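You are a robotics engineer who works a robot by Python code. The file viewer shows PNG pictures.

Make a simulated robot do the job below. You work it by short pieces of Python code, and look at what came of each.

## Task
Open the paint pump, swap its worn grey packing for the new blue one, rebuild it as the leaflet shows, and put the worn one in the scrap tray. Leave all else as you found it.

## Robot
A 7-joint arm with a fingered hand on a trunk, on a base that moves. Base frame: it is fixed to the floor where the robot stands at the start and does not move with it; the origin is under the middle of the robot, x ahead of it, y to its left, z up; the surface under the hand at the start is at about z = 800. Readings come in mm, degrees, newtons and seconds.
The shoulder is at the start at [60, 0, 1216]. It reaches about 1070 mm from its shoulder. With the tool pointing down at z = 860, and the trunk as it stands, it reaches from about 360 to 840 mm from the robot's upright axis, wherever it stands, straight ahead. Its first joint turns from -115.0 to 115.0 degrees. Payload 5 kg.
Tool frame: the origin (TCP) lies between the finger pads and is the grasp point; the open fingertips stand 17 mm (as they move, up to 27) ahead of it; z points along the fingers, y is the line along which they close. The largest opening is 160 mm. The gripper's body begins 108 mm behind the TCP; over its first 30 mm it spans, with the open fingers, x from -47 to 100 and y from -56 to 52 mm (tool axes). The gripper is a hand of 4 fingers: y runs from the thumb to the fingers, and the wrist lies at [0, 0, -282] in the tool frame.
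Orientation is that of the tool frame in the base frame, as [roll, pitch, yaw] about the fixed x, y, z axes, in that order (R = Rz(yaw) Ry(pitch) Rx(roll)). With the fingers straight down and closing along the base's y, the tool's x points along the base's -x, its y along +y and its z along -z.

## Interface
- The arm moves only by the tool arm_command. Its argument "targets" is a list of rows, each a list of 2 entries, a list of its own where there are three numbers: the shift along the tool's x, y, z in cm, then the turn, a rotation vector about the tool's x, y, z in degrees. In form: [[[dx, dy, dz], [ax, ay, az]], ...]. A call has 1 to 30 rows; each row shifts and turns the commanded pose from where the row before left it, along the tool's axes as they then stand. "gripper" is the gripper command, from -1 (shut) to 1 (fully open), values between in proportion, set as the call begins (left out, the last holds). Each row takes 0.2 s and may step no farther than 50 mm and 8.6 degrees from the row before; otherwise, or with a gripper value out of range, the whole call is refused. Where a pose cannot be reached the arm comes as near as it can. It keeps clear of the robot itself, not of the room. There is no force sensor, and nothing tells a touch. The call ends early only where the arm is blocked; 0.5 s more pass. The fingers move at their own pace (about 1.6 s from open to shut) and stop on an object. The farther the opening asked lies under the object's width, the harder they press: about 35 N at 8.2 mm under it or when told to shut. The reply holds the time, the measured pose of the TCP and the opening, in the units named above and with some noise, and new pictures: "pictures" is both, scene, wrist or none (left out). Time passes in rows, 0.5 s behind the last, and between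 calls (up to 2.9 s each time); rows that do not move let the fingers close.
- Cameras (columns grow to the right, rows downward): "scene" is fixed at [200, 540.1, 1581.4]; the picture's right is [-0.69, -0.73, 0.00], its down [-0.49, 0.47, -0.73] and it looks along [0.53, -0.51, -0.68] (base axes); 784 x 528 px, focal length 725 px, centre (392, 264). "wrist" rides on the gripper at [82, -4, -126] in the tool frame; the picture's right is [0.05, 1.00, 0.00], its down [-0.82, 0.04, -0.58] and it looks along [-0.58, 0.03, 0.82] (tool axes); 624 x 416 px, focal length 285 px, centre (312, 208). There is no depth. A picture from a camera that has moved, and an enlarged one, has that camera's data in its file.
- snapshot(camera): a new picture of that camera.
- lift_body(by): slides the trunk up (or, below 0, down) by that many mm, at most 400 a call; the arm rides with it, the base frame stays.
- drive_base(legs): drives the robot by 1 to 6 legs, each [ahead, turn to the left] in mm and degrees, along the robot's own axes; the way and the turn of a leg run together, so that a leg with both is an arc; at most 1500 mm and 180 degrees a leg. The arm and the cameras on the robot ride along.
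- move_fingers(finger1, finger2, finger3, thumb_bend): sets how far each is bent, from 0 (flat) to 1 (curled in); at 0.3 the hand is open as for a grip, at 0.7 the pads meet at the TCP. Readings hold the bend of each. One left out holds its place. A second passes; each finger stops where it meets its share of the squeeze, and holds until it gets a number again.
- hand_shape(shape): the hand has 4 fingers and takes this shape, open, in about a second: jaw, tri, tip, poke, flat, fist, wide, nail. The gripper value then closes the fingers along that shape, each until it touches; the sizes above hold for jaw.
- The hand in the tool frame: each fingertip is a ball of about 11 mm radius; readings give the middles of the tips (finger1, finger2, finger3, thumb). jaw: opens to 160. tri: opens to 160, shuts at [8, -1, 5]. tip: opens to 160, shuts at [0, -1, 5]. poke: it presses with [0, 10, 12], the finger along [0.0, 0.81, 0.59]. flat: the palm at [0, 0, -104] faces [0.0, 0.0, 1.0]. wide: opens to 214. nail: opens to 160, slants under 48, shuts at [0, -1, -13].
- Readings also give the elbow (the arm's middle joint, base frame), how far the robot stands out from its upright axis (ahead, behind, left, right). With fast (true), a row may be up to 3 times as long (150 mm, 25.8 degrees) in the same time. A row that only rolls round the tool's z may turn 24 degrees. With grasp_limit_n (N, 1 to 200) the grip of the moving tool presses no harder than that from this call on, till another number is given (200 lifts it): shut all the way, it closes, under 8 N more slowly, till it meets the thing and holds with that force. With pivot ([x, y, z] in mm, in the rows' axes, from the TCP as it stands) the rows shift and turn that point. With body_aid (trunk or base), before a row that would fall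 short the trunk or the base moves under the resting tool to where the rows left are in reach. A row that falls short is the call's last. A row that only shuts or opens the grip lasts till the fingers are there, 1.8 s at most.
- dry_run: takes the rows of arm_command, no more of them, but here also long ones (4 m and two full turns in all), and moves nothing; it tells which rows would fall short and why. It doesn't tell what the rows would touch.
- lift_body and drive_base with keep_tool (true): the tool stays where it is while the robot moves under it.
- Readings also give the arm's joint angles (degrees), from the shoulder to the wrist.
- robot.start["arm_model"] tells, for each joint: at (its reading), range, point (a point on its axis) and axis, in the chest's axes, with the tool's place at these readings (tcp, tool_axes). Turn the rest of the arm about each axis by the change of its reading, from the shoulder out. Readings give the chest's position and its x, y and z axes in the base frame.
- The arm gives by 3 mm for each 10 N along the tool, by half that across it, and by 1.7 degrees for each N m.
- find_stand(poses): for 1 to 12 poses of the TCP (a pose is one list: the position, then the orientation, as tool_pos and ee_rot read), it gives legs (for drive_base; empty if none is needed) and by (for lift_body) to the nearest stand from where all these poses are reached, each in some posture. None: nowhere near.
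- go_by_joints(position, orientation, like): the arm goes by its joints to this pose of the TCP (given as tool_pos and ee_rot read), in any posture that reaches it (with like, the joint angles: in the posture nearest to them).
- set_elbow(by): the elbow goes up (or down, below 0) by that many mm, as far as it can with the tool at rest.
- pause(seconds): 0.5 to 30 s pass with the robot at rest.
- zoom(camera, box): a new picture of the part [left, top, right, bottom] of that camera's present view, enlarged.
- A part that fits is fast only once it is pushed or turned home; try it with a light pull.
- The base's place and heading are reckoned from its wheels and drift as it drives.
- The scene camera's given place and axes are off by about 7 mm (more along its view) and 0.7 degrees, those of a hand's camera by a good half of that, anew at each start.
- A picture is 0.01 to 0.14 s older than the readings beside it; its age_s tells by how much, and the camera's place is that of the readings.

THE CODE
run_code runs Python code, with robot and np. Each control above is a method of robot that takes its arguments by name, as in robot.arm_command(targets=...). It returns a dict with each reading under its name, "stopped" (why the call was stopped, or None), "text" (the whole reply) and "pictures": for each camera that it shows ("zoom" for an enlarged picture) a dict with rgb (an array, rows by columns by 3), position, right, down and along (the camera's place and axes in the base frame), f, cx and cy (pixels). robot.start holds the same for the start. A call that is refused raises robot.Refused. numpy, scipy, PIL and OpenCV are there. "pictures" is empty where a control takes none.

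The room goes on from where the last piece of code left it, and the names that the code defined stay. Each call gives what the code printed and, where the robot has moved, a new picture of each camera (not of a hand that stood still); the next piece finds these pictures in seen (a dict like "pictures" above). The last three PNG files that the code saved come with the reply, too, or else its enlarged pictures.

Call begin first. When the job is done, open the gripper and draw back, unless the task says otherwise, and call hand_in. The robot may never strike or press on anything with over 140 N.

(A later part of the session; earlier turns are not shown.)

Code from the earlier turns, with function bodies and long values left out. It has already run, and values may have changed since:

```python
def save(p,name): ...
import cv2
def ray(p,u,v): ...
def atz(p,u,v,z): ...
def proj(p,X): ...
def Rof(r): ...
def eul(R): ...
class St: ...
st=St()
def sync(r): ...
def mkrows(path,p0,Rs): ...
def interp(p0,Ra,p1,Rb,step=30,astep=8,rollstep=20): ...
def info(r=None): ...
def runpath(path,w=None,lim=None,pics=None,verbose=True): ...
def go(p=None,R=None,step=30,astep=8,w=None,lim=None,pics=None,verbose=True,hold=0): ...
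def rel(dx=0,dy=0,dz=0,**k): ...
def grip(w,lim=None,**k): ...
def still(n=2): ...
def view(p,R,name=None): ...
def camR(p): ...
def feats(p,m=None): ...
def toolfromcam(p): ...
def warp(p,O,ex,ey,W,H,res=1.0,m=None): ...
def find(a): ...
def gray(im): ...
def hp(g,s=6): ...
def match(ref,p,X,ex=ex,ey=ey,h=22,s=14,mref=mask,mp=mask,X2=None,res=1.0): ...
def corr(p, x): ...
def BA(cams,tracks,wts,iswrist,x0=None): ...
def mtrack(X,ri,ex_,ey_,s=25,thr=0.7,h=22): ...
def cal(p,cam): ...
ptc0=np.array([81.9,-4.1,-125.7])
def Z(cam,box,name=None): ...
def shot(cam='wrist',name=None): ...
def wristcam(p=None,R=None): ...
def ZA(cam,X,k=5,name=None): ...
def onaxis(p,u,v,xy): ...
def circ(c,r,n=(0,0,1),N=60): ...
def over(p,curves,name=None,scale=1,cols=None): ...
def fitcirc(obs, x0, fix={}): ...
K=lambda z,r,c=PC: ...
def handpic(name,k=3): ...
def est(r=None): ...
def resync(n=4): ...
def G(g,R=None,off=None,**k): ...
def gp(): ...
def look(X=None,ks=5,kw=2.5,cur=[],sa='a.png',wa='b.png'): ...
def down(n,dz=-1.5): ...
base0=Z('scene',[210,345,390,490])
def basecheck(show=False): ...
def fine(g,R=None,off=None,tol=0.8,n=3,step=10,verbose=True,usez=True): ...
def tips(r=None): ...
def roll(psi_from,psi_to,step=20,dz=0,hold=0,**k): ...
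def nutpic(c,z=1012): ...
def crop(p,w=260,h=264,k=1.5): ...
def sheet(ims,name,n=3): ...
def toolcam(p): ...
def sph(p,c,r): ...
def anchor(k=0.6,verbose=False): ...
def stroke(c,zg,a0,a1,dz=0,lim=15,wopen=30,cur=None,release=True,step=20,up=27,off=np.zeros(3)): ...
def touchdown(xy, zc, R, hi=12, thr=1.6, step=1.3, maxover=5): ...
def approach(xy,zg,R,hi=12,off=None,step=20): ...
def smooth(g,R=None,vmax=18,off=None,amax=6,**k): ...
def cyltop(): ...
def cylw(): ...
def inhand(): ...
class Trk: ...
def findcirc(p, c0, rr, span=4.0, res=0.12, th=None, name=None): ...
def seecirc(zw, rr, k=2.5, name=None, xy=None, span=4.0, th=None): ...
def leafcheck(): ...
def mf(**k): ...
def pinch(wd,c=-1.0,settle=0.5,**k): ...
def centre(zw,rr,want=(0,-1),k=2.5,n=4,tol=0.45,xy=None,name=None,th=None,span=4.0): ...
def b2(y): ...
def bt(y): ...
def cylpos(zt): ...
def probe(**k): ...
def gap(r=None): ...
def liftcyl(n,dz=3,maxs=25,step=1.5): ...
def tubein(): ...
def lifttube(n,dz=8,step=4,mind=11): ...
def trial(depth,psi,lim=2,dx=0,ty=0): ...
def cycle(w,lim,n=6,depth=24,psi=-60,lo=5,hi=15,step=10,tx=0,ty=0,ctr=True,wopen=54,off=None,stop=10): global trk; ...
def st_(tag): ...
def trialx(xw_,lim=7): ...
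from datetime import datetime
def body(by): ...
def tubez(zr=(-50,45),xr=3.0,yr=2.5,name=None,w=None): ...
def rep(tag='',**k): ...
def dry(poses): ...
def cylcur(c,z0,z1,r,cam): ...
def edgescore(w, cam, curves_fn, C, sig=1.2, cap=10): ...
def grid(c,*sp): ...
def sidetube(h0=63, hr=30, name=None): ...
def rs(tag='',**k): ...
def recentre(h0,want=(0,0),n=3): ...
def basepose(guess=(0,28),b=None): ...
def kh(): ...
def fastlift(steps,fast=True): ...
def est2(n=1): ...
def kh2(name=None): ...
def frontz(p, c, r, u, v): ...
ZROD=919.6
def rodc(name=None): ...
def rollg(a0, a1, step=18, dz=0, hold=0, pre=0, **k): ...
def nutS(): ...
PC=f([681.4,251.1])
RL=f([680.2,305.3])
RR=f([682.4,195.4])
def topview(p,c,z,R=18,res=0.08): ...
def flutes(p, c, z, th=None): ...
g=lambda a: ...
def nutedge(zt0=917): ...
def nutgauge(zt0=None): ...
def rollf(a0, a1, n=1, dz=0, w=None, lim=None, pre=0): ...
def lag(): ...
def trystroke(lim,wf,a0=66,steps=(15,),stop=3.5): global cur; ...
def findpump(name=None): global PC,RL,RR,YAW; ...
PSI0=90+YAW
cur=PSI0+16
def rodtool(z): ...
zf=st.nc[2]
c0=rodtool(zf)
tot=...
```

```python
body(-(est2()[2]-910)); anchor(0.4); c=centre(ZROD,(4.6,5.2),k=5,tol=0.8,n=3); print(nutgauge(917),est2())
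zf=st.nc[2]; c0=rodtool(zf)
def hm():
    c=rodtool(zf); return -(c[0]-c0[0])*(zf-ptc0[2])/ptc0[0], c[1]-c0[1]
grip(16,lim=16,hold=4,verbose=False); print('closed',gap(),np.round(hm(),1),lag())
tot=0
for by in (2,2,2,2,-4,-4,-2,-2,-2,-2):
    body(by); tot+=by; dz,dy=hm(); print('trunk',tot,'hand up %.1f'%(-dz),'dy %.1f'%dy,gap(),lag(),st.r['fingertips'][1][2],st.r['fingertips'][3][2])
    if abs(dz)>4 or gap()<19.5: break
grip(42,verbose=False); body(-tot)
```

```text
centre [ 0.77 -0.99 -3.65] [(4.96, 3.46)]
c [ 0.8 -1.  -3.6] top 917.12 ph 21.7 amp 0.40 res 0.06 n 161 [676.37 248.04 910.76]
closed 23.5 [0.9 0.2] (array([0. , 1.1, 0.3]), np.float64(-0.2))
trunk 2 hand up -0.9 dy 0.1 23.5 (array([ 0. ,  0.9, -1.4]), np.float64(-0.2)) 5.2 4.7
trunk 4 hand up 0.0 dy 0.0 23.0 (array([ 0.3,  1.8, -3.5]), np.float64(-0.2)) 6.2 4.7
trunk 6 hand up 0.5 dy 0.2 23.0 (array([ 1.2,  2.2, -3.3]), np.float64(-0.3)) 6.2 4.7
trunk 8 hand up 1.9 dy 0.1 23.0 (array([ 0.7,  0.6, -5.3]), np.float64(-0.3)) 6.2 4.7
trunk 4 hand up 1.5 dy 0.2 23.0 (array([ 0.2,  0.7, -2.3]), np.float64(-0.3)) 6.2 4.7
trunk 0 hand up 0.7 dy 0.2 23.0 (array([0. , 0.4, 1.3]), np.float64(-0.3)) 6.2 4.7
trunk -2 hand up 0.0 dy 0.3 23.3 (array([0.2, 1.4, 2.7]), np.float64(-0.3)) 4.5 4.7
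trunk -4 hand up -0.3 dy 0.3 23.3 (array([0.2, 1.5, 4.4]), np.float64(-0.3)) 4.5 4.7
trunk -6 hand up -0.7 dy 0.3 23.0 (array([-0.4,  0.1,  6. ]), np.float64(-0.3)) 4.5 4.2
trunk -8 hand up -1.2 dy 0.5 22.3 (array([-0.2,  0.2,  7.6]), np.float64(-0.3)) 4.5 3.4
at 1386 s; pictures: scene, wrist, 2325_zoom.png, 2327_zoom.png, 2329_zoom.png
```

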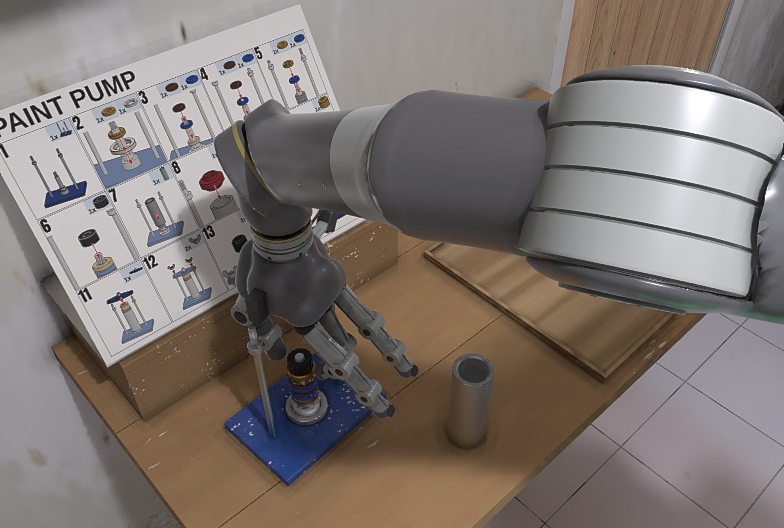

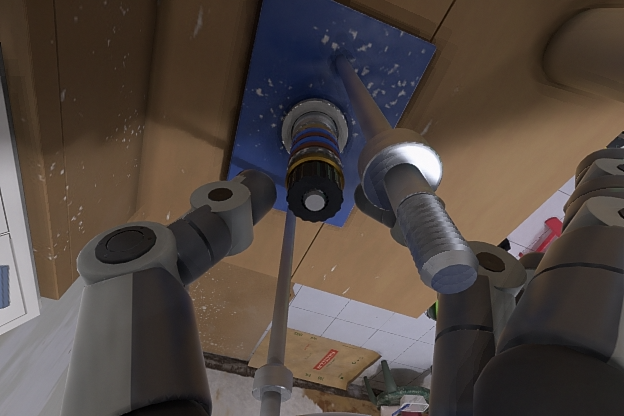

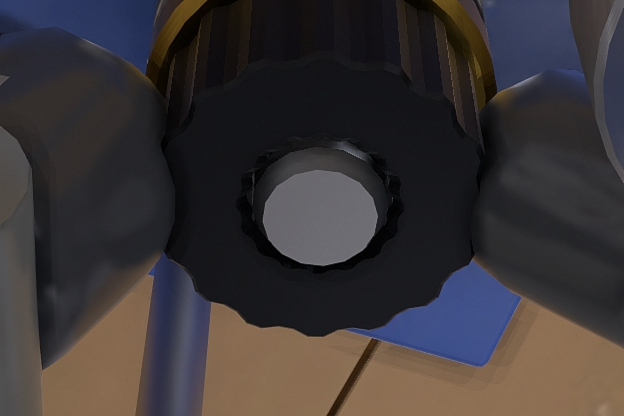

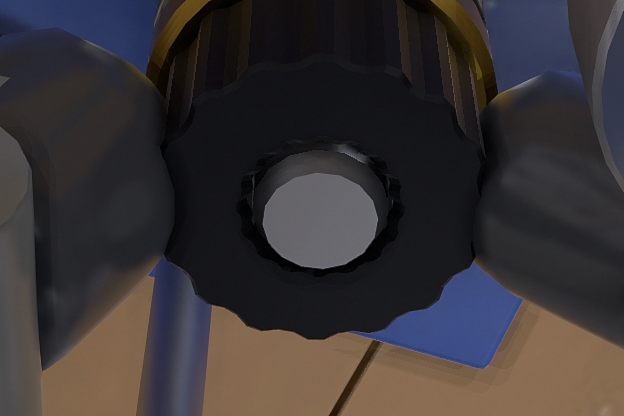

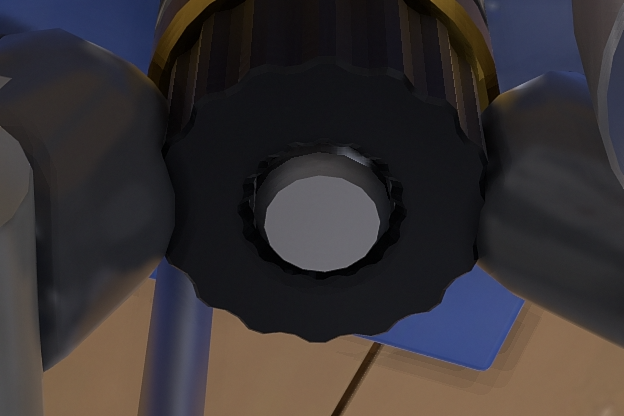

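```python
def setpsi(a):
    global cur
    n=int(np.ceil(abs(cur-a)/24))
    if abs(cur-a)>0.05: rollf(cur,a,n=n)
    cur=a
def nutcentre(zg,want=(0,-1),tol=0.8):
    dz=zg-est2()[2]
    if abs(dz)>0.7: body(dz)
    anchor(0.4)
    for i in range(3):
        c,pk,q,Q=seecirc(ZROD,(4.6,5.2),5); d=c[:2]-np.array(want)
        if np.abs(d).max()<tol: break
        go(st.p+st.R@np.array([*(0.75*d),0]),hold=1,verbose=False)
    return c
def test(wf,lim,a0,d,zg=911,step=24):
    global cur
    setpsi(a0); c=nutcentre(zg); print('open',nutgauge(st.nt0),est2())
    grip(wf,lim=lim,hold=5,verbose=False); print('  closed',gap(),st.r['width'],lag())
    rollf(cur,cur+d,n=int(np.ceil(abs(d)/step))); cur+=d; g=gap(); l=lag(); w=ZA('wrist',gp(),4)
    grip(42,verbose=False); print('  after',g,l,nutgauge(st.nt0)); return w
st.nt0=917
w1=test(15,200,PSI0+12,12); w2=test(15,200,PSI0+24,-12); w3=test(12,200,PSI0-24,12)
sheet([w1['rgb'],w2['rgb'],w3['rgb']],'a.png',n=3)
```

```text
open c [-0.  -0.3 -2.5] top 917.13 ph 21.8 amp 0.39 res 0.07 n 161 [676.5  248.51 911.94]
  closed 15.1 21.6 (array([0.3, 0.6, 0.7]), np.float64(-0.2))
  after 16.4 (array([-0.6, -0.8,  0.6]), np.float64(-0.3)) c [ 0.2 -0.6 -2.2] top 917.18 ph 10.1 amp 0.38 res 0.07 n 160
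open c [ 0.5 -0.4 -3.9] top 917.14 ph 10.0 amp 0.39 res 0.06 n 161 [675.6  248.42 910.5 ]
  closed 22.0 27.4 (array([ 0.4, -0.1, -1.4]), np.float64(-0.3))
  after 22.0 (array([ 0.4, -0.1,  0.8]), np.float64(0.5)) c [ 0.2  0.2 -3.5] top 917.15 ph 9.7 amp 0.39 res 0.06 n 161
open c [ 0.7 -1.3 -4.6] top 916.94 ph 9.8 amp 0.38 res 0.06 n 161 [675.3  247.39 909.83]
  closed 17.4 22.5 (array([ 1.2, -1.3,  0.7]), np.float64(0.2))
  after 17.4 (array([ 1.6, -0.2,  1.9]), np.float64(-0.7)) c [ 0.5 -1.8 -4.4] top 917.05 ph 11.2 amp 0.38 res 0.06 n 147
at 1403 s; pictures: scene, wrist, a.png
```

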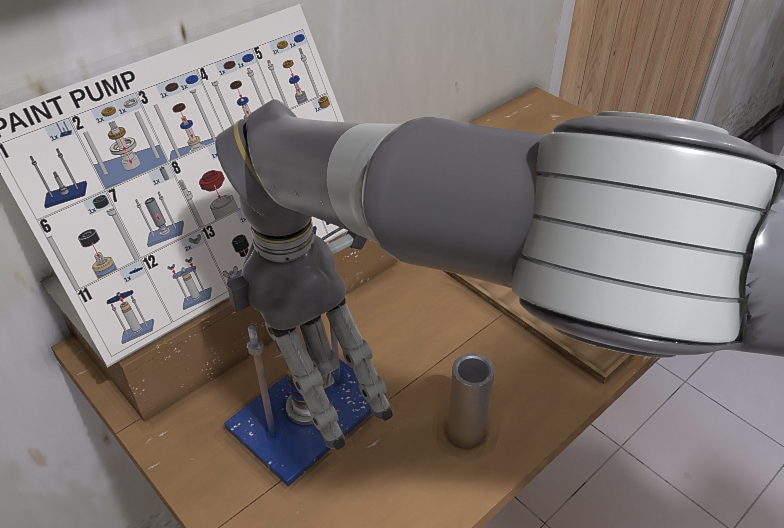

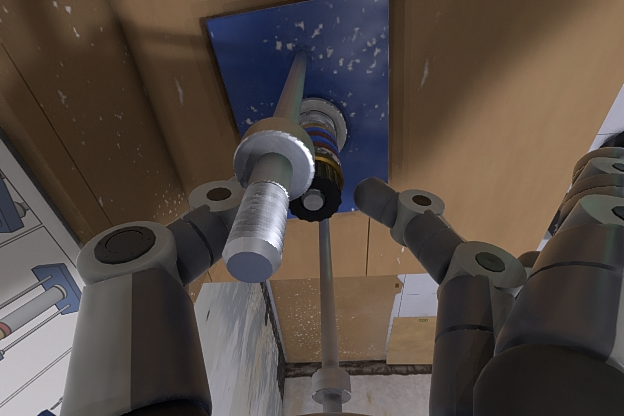

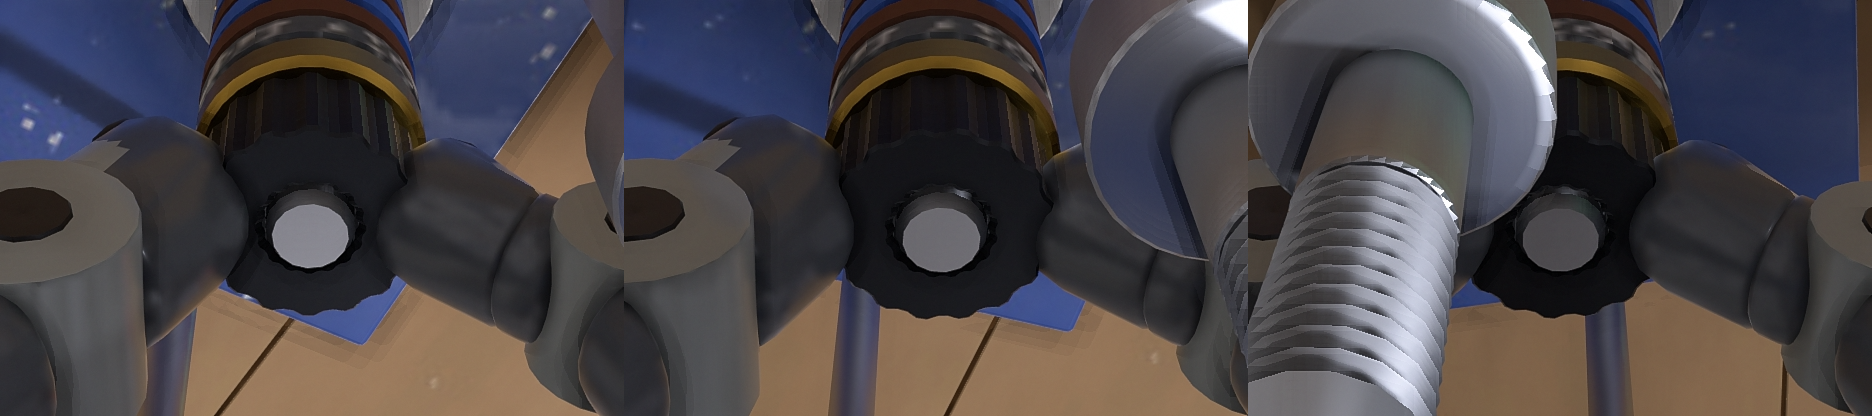

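```python
st.ph=11.2; st.turn=12.2; st.nt=917.05
def gauge2(expect=None):
    s=nutgauge(st.nt); ph=float(s.split('ph ')[1].split()[0]); res=float(s.split('res ')[1].split()[0])
    if res>0.2: st.nt=st.nt_ok; print('   bad gauge',s); return None
    st.nt_ok=st.nt
    lo=-3 if expect is None else (expect+3-22.5 if expect>0 else expect-3)
    d=(ph-st.ph-lo)%22.5+lo; st.ph=ph; st.turn+=d; return d
st.nt_ok=st.nt
def firm(n,wf=15,lim=200,d=18,hi=23,zg=911):
    global cur
    for i in range(n):
        setpsi(PSI0+hi); c=nutcentre(zg); setpsi(PSI0+hi-d)
        grip(wf,lim=lim,hold=4,verbose=False); g0=gap(); w0=st.r['width']
        rollf(cur,cur+d,n=int(np.ceil(abs(d)/24))); cur+=d; g=gap(); l=lag()
        grip(42,verbose=False); dd=gauge2(d); print(i,'gap',g0,w0,g,'lag',l[0],l[1],'turned',None if dd is None else round(dd,1),'total %.0f top %.2f'%(st.turn,st.nt),st.nc[:2].round(1))
        if dd is None or np.abs(st.nc[:2]-[0,-1]).max()>4: break
firm(6)
```

```text
0 gap 22.5 27.5 22.5 lag [0.9 0.5 1.1] -0.4 turned 0.9 total 13 top 917.15 [ 0.7 -0.8]
1 gap 22.4 27.5 21.1 lag [-0.7  0.7 -0.1] -0.4 turned 1.0 total 14 top 916.99 [ 0.2 -1.4]
2 gap 21.8 26.1 21.8 lag [ 0.9 -0.3 -0.5] -0.8 turned 1.2 total 15 top 916.97 [-0.3 -0.8]
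3 gap 22.6 27.5 22.1 lag [ 0.3  0.8 -0.1] -0.4 turned 0.6 total 16 top 917.23 [-0.8  0.6]
4 gap 22.2 26.5 22.2 lag [ 2.2  0.8 -0.4] -0.4 turned 1.0 total 17 top 917.06 [ 0.2 -1.4]
5 gap 22.3 25.7 20.2 lag [-0.2 -0.1 -0.1] -0.3 turned 0.4 total 17 top 917.15 [ 0.3 -2. ]
at 1441 s; pictures: scene, wrist, 2439_zoom.png, 2443_zoom.png, 2449_zoom.png
```

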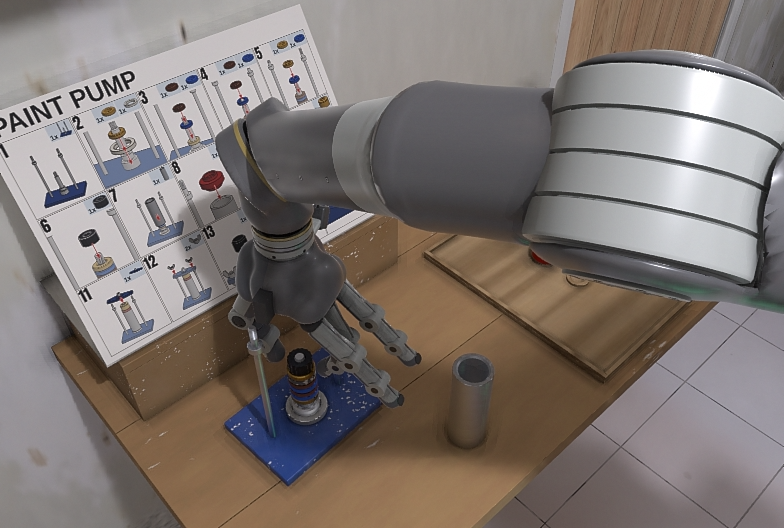

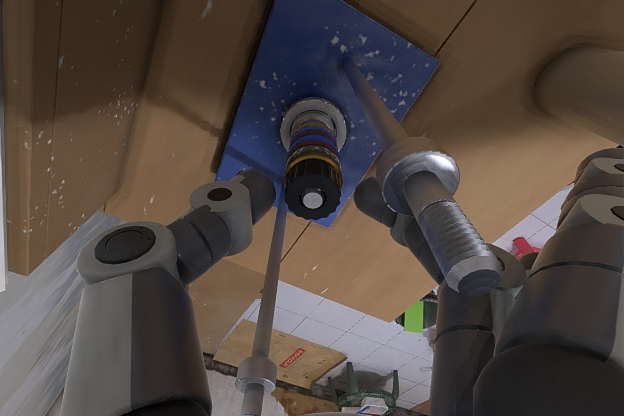

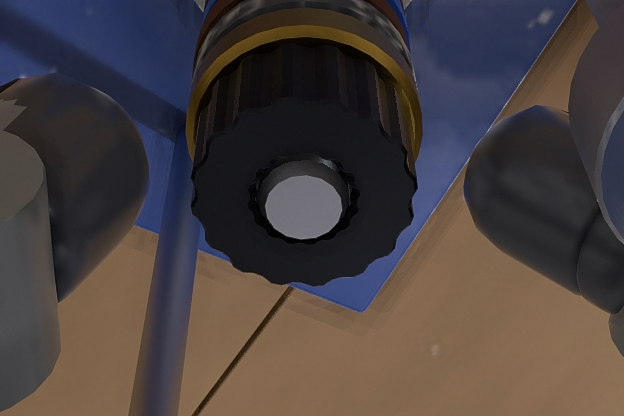

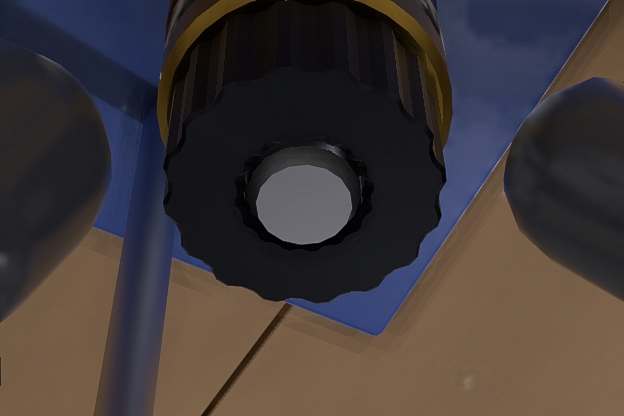

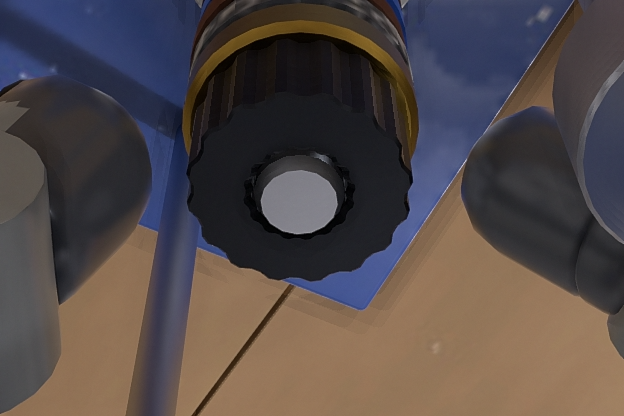

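```python
def firm(n,wf=15,lim=200,d=18,hi=23,zg=911,rows=None,hold=4):
    global cur
    for i in range(n):
        setpsi(PSI0+hi); c=nutcentre(zg); z=est2()[2]; setpsi(PSI0+hi-d)
        grip(wf,lim=lim,hold=hold,verbose=False); g0=gap(); w0=st.r['width']
        rollf(cur,cur+d,n=rows or int(np.ceil(abs(d)/24))); cur+=d; g=gap(); l=lag()
        grip(42,verbose=False); dd=gauge2(d); print(i,'z %.1f gap'%z,g0,w0,g,'lag',l[0],l[1],'turned',None if dd is None else round(dd,1),'total %.0f top %.2f'%(st.turn,st.nt),st.nc[:2].round(1))
        if dd is None or np.abs(st.nc[:2]-[0,-1]).max()>4: return False
    return True
firm(1,rows=15) and firm(2,wf=12,zg=912) and firm(1,wf=12,zg=912,hold=15)
```

```text
0 z 911.7 gap 22.7 28.0 21.2 lag [ 0.3  1.5 -0.5] -0.6 turned 1.4 total 19 top 917.03 [ 0.2 -1.2]
0 z 912.5 gap 21.6 24.5 22.3 lag [-1.5  2.  -0.9] -0.4 turned 0.5 total 19 top 917.21 [ 0.7 -1. ]
1 z 912.5 gap 23.7 24.1 21.7 lag [ 0.3 -0.1 -0.8] -0.5 turned 0.6 total 20 top 917.34 [-1.1 -1.3]
0 z 911.3 gap 24.0 24.3 22.5 lag [0.3 0.1 1.4] -0.3 turned 0.4 total 20 top 917.19 [-0.5 -1.8]
at 1468 s; pictures: scene, wrist, 2492_zoom.png, 2497_zoom.png, 2504_zoom.png
```

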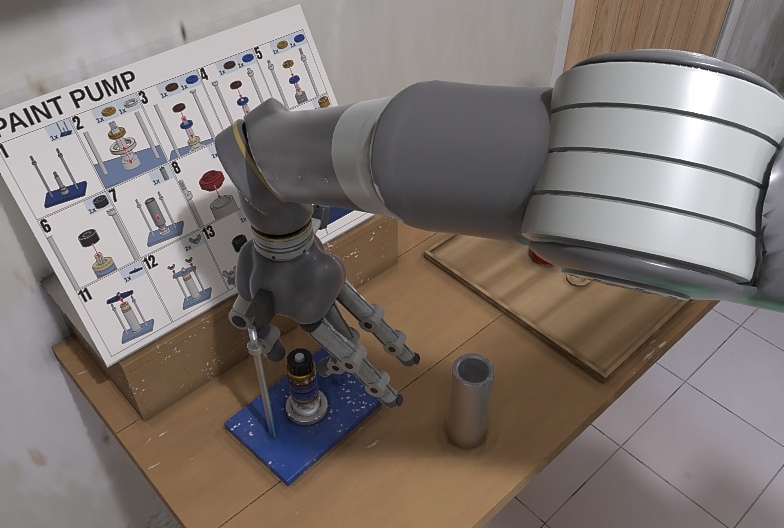

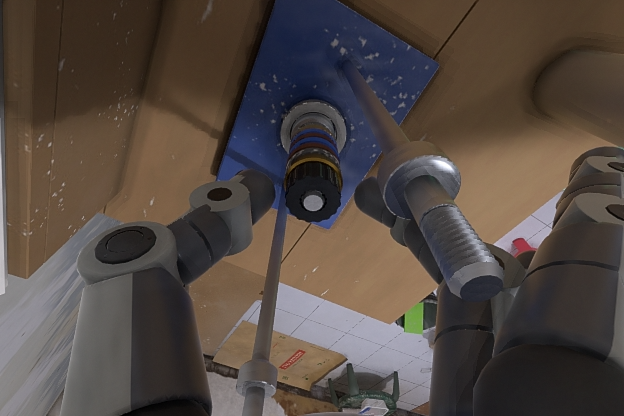

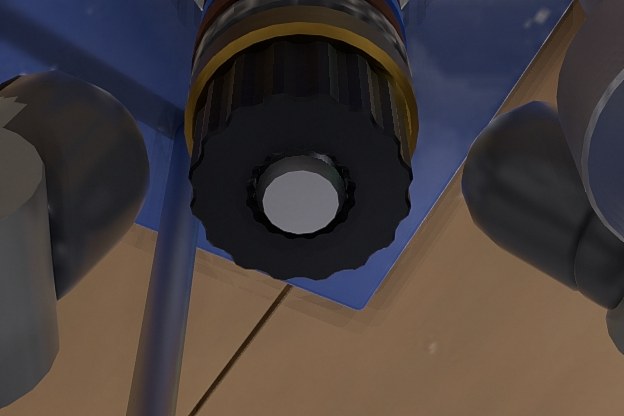

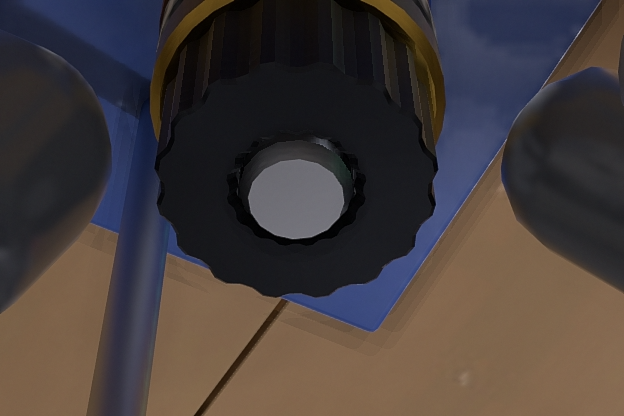

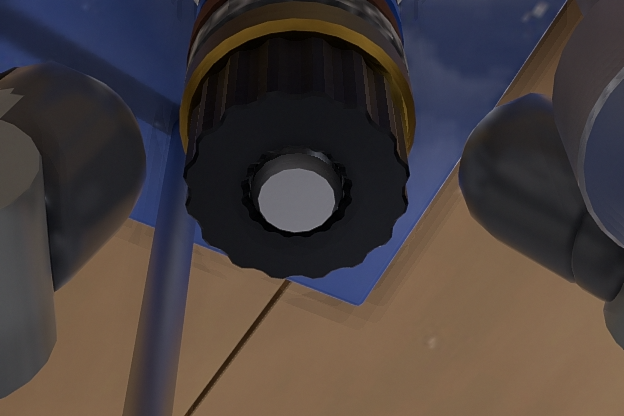

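```python
def hunt(wf,lim,zg=911,d=18,hi=23,wig=2,a=4):
    global cur
    setpsi(PSI0+hi); c=nutcentre(zg); setpsi(PSI0+hi-d-a*wig)
    grip(wf,lim=lim,hold=3,verbose=False); gs=[gap()]; ws=[st.r['width']]
    for k in range(wig):
        if gap()<19: break
        rollf(cur,cur+a,n=1); cur+=a; gs.append(gap()); ws.append(st.r['width'])
    l0=lag()
    if gap()<19 and np.abs(l0[0][:2]).max()<3.5:
        rollf(cur,cur+d,n=1); cur+=d; gs.append(gap())
    l=lag(); grip(42,verbose=False); setpsi(max(cur,PSI0+15)); dd=gauge2(d)
    print((wf,lim),'gaps',gs,'w',ws,'lag',l[0],l[1],'turned',None if dd is None else round(dd,1),'total %.0f top %.2f'%(st.turn,st.nt),st.nc[:2].round(1))
    return dd is not None and np.abs(st.nc[:2]-[0,-1]).max()<4
for wf,lim in ((8,35),(8,35),(0,30),(0,30),(8,200),(0,200)):
    if not hunt(wf,lim): break
```

```text
(8, 35) gaps [21.0, 21.0, 21.0] w [23.6, 23.8, 23.8] lag [-0.   0.4 -0.5] -0.7 turned 2.2 total 22 top 917.22 [ 0.5 -0.7]
(8, 35) gaps [22.6, 22.6, 22.6] w [24.5, 24.7, 24.6] lag [ 0.5 -0.3 -0.5] -0.5 turned 4.5 total 27 top 917.19 [-0.5 -1.3]
(0, 30) gaps [21.7, 21.7, 21.7] w [25.7, 25.7, 25.5] lag [-0.1  0.5 -1.2] -0.6 turned 2.9 total 30 top 917.21 [-1.2  0.3]
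(0, 30) gaps [22.3, 22.3, 22.3] w [24.7, 24.4, 24.4] lag [0.5 1.3 0.5] -0.5 turned 6.5 total 36 top 917.01 [ 1.3 -1.1]
(8, 200) gaps [20.5, 20.5, 20.5] w [22.9, 22.9, 22.9] lag [ 1.6  0.2 -0.9] -0.2 turned 5.3 total 42 top 917.18 [ 1.8 -0.5]
(0, 200) gaps [23.1, 22.4, 22.4] w [25.8, 25.4, 25.3] lag [ 0.5  0.6 -1.1] 0.1 turned 3.6 total 45 top 917.12 [ 1.  -0.2]
at 1519 s; pictures: scene, wrist, 2588_zoom.png, 2591_zoom.png, 2599_zoom.png
```

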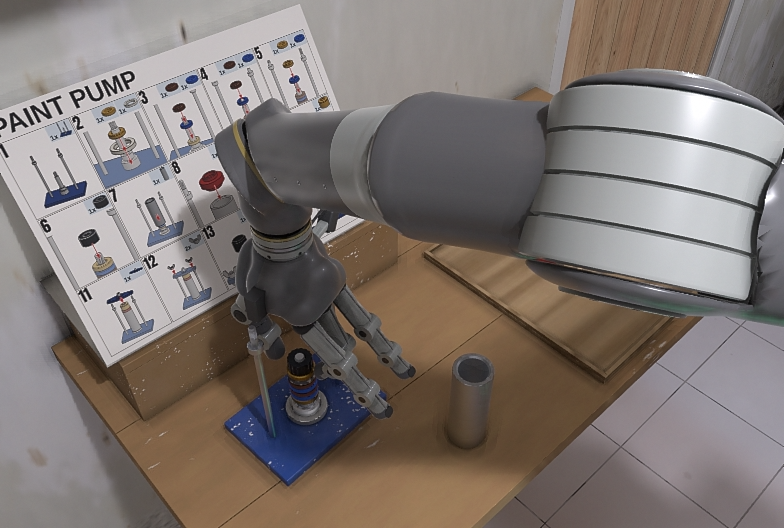

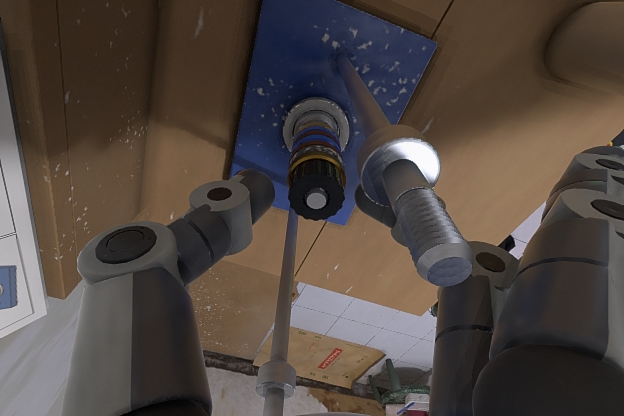

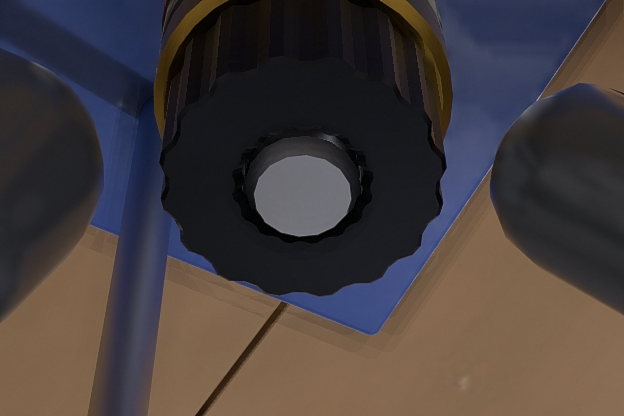

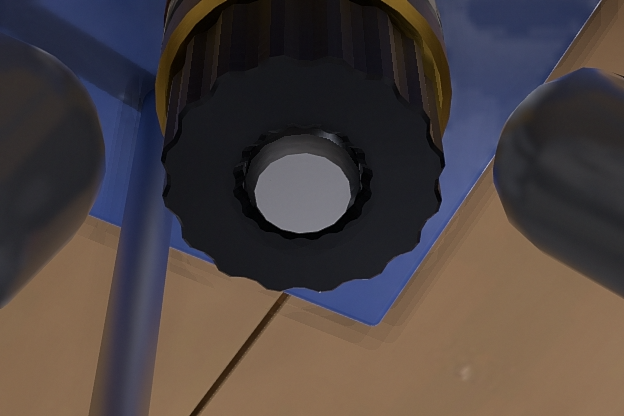

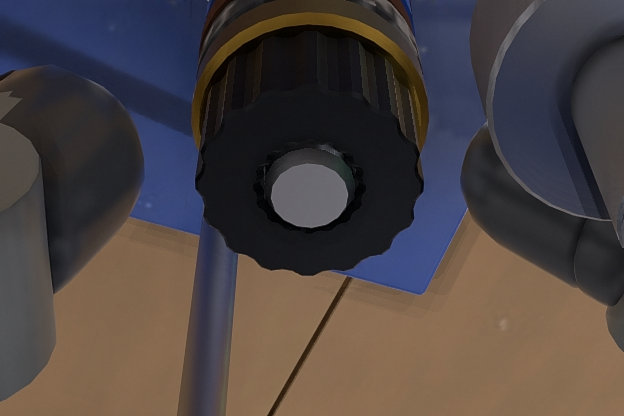

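```python
firm(5,wf=8,lim=35,hold=3)
```

```text
0 z 911.6 gap 21.6 23.7 21.6 lag [-0.7 -0.2  0.6] -0.5 turned 13.7 total 59 top 917.29 [-0.3 -1.6]
1 z 911.6 gap 21.5 25.7 23.3 lag [-0.1  0.8 -1.4] -0.2 turned 15.1 total 74 top 917.19 [ 0.7 -1.6]
2 z 910.7 gap 21.9 21.9 21.9 lag [ 1.4  1.6 -1.1] 0.0 turned 17.3 total 91 top 917.34 [ 0.2 -2. ]
3 z 912.1 gap 23.2 23.0 23.2 lag [-0.4  1.6  1.2] 0.1 turned 14.9 total 106 top 917.64 [-0.7  0.3]
4 z 911.0 gap 21.1 24.4 20.2 lag [0.9 0.3 1. ] -0.2 turned 18.5 total 125 top 917.50 [-0.1 -0.8]
at 1549 s; pictures: scene, wrist, 2660_zoom.png, 2663_zoom.png, 2670_zoom.png
```

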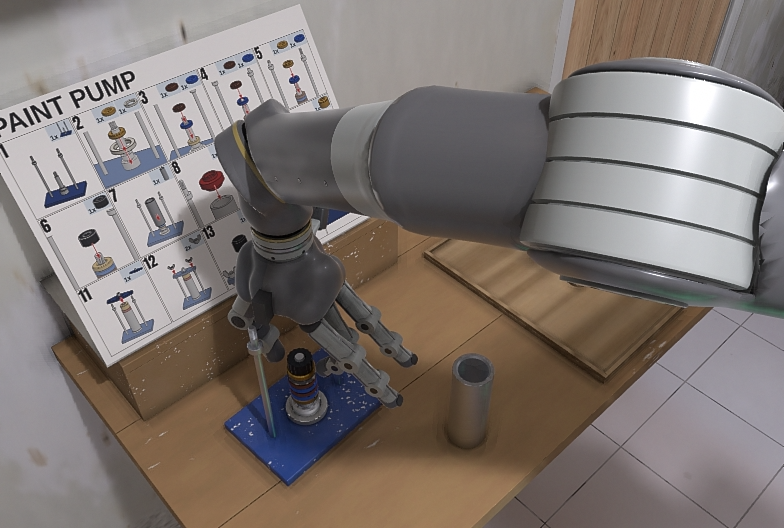

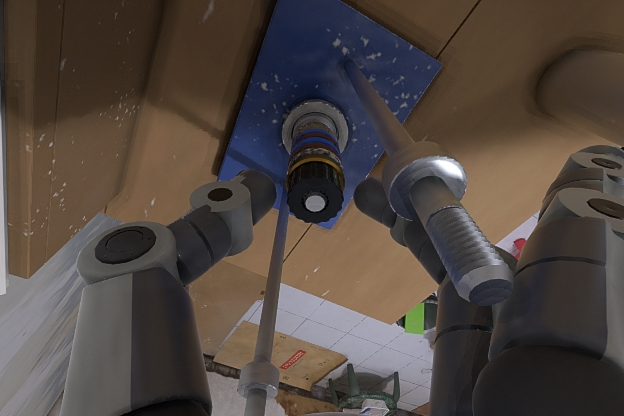

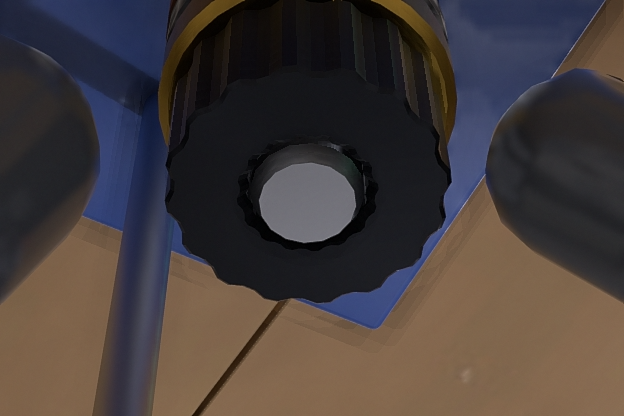

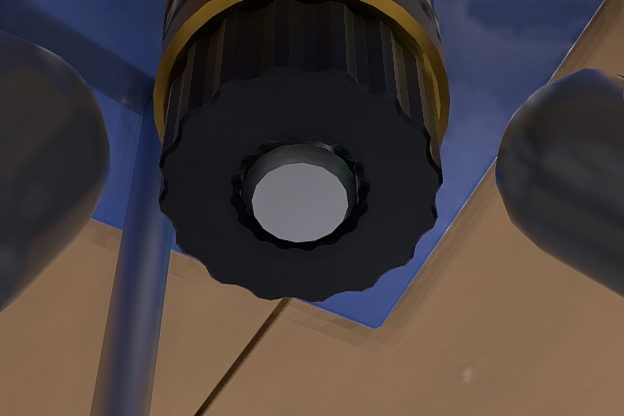

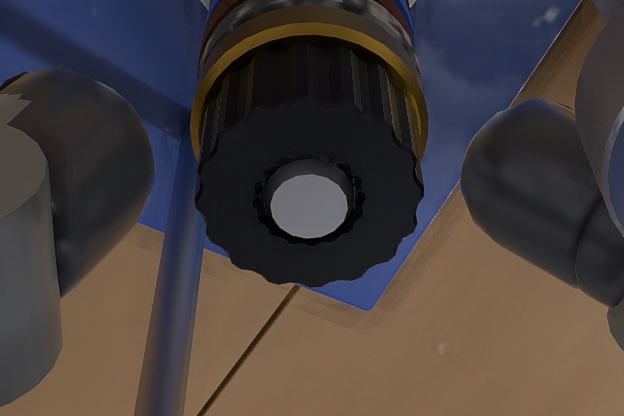

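```python
def outline(p,cam,c,th,rr=(11.5,18)):
    th=np.radians(th); rs_=np.arange(rr[0],rr[1],0.04)
    P=np.stack([c[0]+np.outer(np.cos(th),rs_),c[1]+np.outer(np.sin(th),rs_),np.full((len(th),len(rs_)),c[2])],-1)
    d=P-cam['position']; a=d@cam['along']; U=(cam['cx']+cam['f']*(d@cam['right'])/a-0.5).astype(np.float32); V=(cam['cy']+cam['f']*(d@cam['down'])/a-0.5).astype(np.float32)
    f=cv2.GaussianBlur(p['rgb'].astype(np.float32),(0,0),1.0).max(2); I=cv2.remap(f,U,V,cv2.INTER_LINEAR)
    g=np.gradient(np.log(I+10),axis=1); r=rs_[g.argmax(1)]
    A=np.c_[np.cos(th),np.sin(th),np.cos(16*th),np.sin(16*th)]; y=r-14.37; k=np.ones(len(y),bool)
    # robust start
    best=None; rng=np.random.default_rng(0)
    for t in range(150):
        ii=rng.choice(len(y),2,replace=False); 
        if abs(np.sin(th[ii[0]]-th[ii[1]]))<0.4: continue
        x=np.linalg.solve(A[ii,:2],y[ii]); kk=np.abs(A[:,:2]@x-y)<0.65
        if best is None or kk.sum()>best.sum(): best=kk
    k=best
    for j in range(4):
        x,*_=np.linalg.lstsq(A[k],y[k],rcond=None); e=A@x-y; k=np.abs(e)<max(0.18,2.5*e[k].std())
    return np.array(c)+[x[0],x[1],0],np.arctan2(x[3],x[2])/16,np.hypot(x[2],x[3]),e[k].std(),k.mean()
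def nutW(ztop,guess=None):
    q,Q=est(); w=ZA('wrist',[*PC,ztop],3.5); wt=toolcam(w); c=np.array([0,-1,q[2]-ztop]) if guess is None else np.array([*guess,q[2]-ztop])
    for it in range(2): c,a,amp,res,fr=outline(w,wt,c,np.arange(100,261,1.),rr=(10,19) if it==0 else (12.5,16.5))
    v=Q@np.array([np.cos(a),np.sin(a),0]); st.nw=w
    return c,np.degrees(np.arctan2(v[1],v[0]))%22.5,amp,res,fr
def nutSc(ztop):
    p=ZA('scene',[*PC,ztop],6); c=np.array([*NS,ztop]); st.ns=p
    for it in range(2): c,a,amp,res,fr=outline(p,p,c,np.arange(-105,46,1.),rr=(10,19) if it==0 else (12.5,16.5))
    d=ray(p,*proj(p,c)); d=d[1] if isinstance(d,tuple) else d; h=d[:2]/np.linalg.norm(d[:2]); e=c[:2]-NS
    return ztop+(e@h)*(-d[2])/np.linalg.norm(d[:2]),e@[-h[1],h[0]],np.degrees(a)%22.5,res,fr
p=ZA('scene',[*PC,915],6); cc,pk=findcirc(p,[PC[0],PC[1]-1,ZROD],(4.6,5.2)); NS=cc[:2].copy(); print(NS,PC)
print(nutSc(917.5)); print(nutW(917.5)); print(nutgauge(917.5)); save(st.ns,'a.png')
```

```text
[674.51 246.43] [674.43 247.41]
(np.float64(917.4129743193905), np.float64(0.07240458400223884), np.float64(11.057966401307915), np.float64(0.08414480518918573), np.float64(0.9933774834437086))
(array([ 0.07, -0.72, -2.4 ]), np.float64(11.203234976966854), np.float64(0.3828206758499415), np.float64(0.06457957982089682), np.float64(1.0))
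c [-0.1 -0.8 -4.5] top 917.52 ph 11.3 amp 0.40 res 0.07 n 161
at 1549 s; pictures: a.png
```

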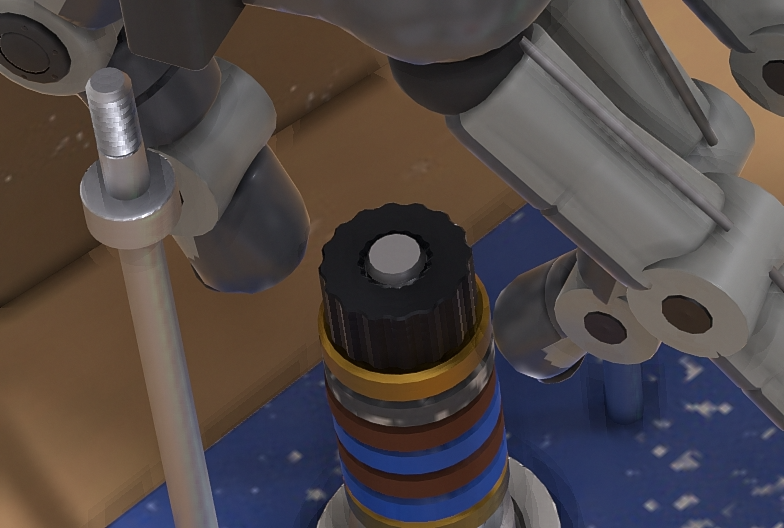

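```python
st.nt=917.45; st.ph=11.2; NUT_PH0=(21.8-YAW)%22.5; hist=[]
def ncentre(zg,tol=0.9,n=2):
    dz=zg-est2()[2]
    if abs(dz)>1.0: body(dz)
    anchor(0.4)
    for i in range(n):
        c,ph,amp,res,fr=nutW(st.nt); d=c[:2]-[0,-1]
        if res>0.2 or fr<0.6: print('   wrist gauge poor',c,res,fr); break
        if np.abs(d).max()<tol: break
        go(st.p+st.R@np.array([*(0.7*d),0]),verbose=False)
    return c
def nread(expect):
    z,side,ph,res,fr=nutSc(st.nt)
    if res>0.2 or fr<0.5: print('   scene gauge poor',z,side,res,fr); return None,side
    lo=expect+4-22.5 if expect>0 else expect-4
    d=(ph-st.ph-lo)%22.5+lo; st.ph=ph; st.turn+=d; st.nt=z; return d,side
def unscrew(n,lim=10,wf=12,lo=-24,hi=23,below=6.5):
    global cur
    for i in range(n):
        setpsi(PSI0+hi); c=ncentre(st.nt-below); setpsi(PSI0+lo)
        rollf(cur,PSI0+hi,n=2,w=wf,lim=lim,pre=2); cur=PSI0+hi; g=gap(); l=lag()
        grip(42,verbose=False); d,side=nread(hi-lo); hist.append((st.turn,st.nt))
        print(i,'c',c[:2].round(1),'gap',g,'lag',l[0],'turned',None if d is None else round(d,1),'total %.0f top %.2f side %.2f'%(st.turn,st.nt,side))
        if d is None or abs(side)>0.8: return False
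    return True
t0=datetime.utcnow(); unscrew(8); print(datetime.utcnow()-t0)
```

```text
0 c [ 0.1 -0.6] gap 24.0 lag [0.5 0.5 1.2] turned 45.2 total 170 top 917.66 side 0.09
1 c [ 0.2 -0.9] gap 25.2 lag [-0.8  1.2  1.6] turned 45.7 total 216 top 917.87 side 0.08
2 c [-0.7 -0.6] gap 24.4 lag [-0.4  1.   0.4] turned 47.4 total 263 top 918.11 side 0.08
3 c [ 0.5 -0.8] gap 25.1 lag [ 0.1  0.4 -1.6] turned 46.2 total 309 top 918.34 side 0.05
4 c [ 0.3 -0.8] gap 25.1 lag [ 0.5  1.3 -0.7] turned 44.2 total 353 top 918.54 side 0.08
5 c [-0.1 -0.8] gap 24.6 lag [ 1.7 -1.9 -0.7] turned 46.3 total 400 top 918.77 side 0.08
6 c [-0.1 -0.5] gap 24.8 lag [ 1.  -0.  -0.3] turned 47.2 total 447 top 919.01 side 0.07
7 c [ 0.6 -0.6] gap 22.8 lag [ 1.4  0.5 -0.5] turned 45.8 total 493 top 919.24 side 0.06
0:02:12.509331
at 1586 s; pictures: scene, wrist, 2742_zoom.png, 2746_zoom.png, 2750_zoom.png
```

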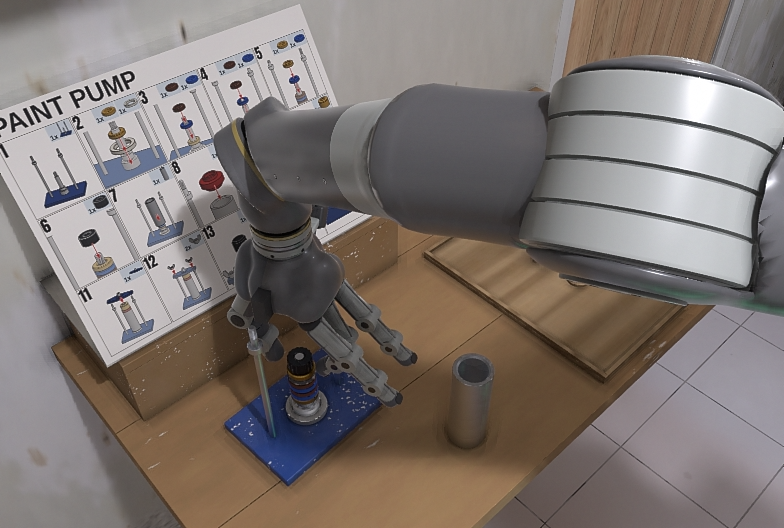

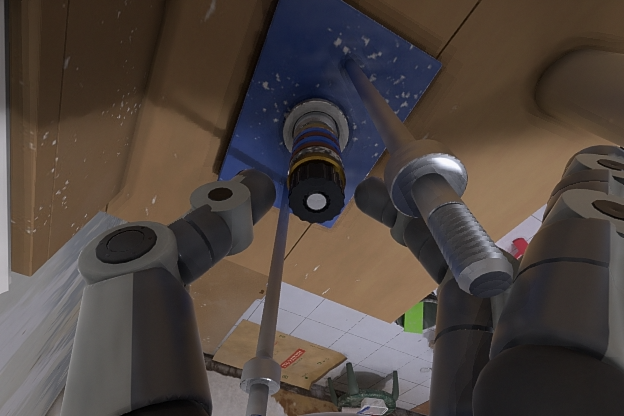

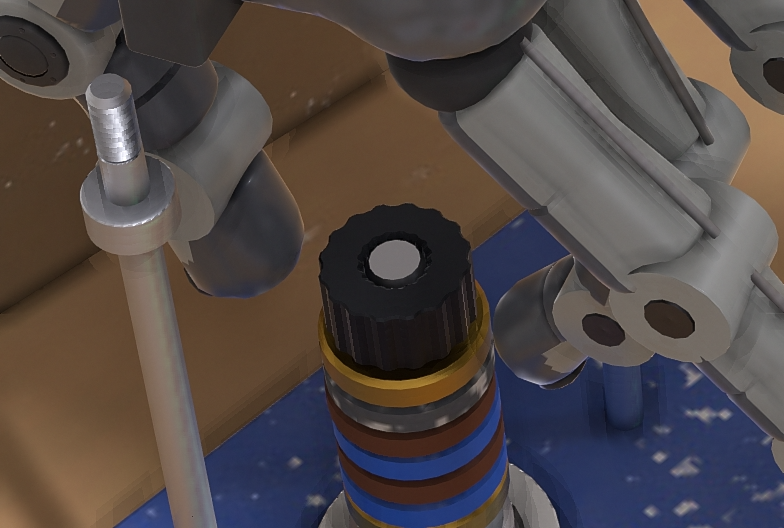

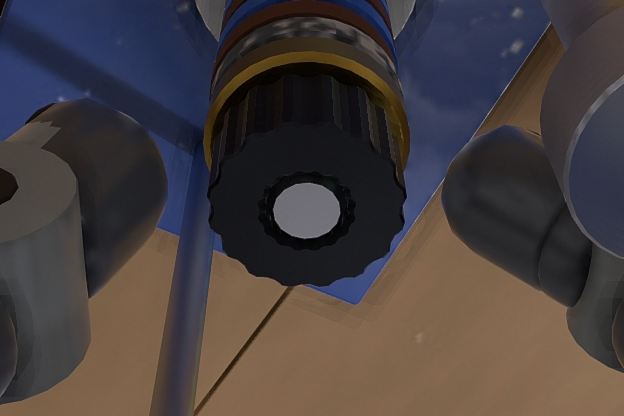

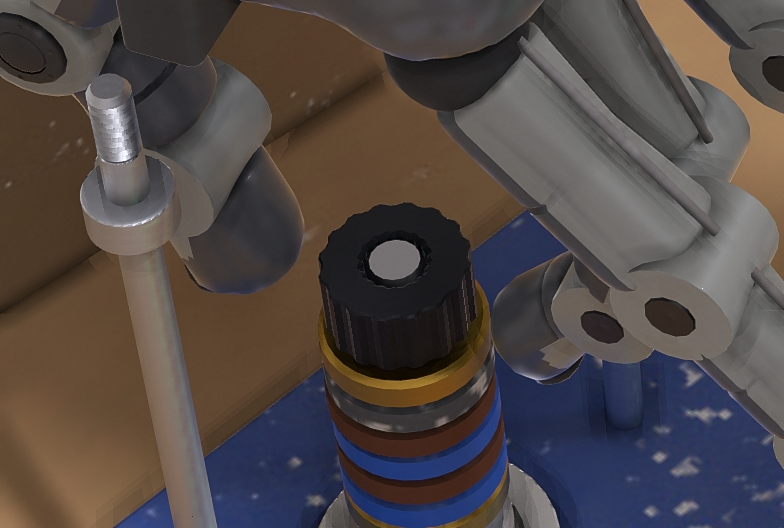

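```python
def unscrewN(n):
    for i in range(n):
        z0=st.nt
        if not unscrew(1): return False
        if abs(st.nt-z0-0.225)>0.13: print('height step odd',st.nt-z0); return False
    return True
unscrewN(14)
```

```text
0 c [ 1.5 -1.2] gap 24.7 lag [ 1.3 -1.  -0.6] turned 45.5 total 538 top 919.46 side 0.04
0 c [ 0.9 -1.8] gap 25.1 lag [ 0.8 -0.4 -0.8] turned 48.0 total 586 top 919.68 side 0.06
0 c [-0.1 -0.8] gap 23.7 lag [ 0.5 -0.1 -0.3] turned 46.5 total 633 top 919.89 side 0.07
0 c [ 0.8 -0.5] gap 23.9 lag [ 0.9 -0.7 -1.2] turned 44.6 total 677 top 920.11 side 0.08
0 c [ 0.3 -0.7] gap 25.9 lag [ 1.  -1.6 -0.5] turned 46.9 total 724 top 920.36 side 0.08
0 c [-0.1 -0.6] gap 23.1 lag [ 0.3 -1.   0. ] turned 47.4 total 772 top 920.57 side 0.08
0 c [ 0.4 -1.4] gap 23.7 lag [ 0.6 -0.6 -0.2] turned 45.5 total 817 top 920.80 side 0.08
0 c [ 0.2 -1.1] gap 25.3 lag [ 0.8 -0.5 -0.1] turned 44.8 total 862 top 921.02 side 0.08
0 c [ 0.  -1.2] gap 24.3 lag [ 0.4  0.1 -1. ] turned 48.2 total 910 top 921.24 side 0.09
0 c [-0.2 -0.6] gap 23.9 lag [ 0.6  1.1 -0.7] turned 46.3 total 956 top 921.49 side 0.09
0 c [ 0.2 -0.7] gap 24.9 lag [-0.1  0.2 -0.6] turned 44.6 total 1001 top 921.71 side 0.06
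0 c [ 0.  -1.6] gap 25.9 lag [ 0.5 -0.6 -0.1] turned 46.5 total 1047 top 921.90 side 0.07
0 c [ 0.6 -1.2] gap 23.0 lag [-0.3 -0.7 -0.3] turned 47.1 total 1094 top 922.14 side 0.10
0 c [-0.2 -1. ] gap 23.4 lag [ 1.3  0.3 -0.9] turned 45.4 total 1140 top 922.37 side 0.09
at 1651 s; pictures: scene, wrist, 2872_zoom.png, 2876_zoom.png, 2880_zoom.png
```

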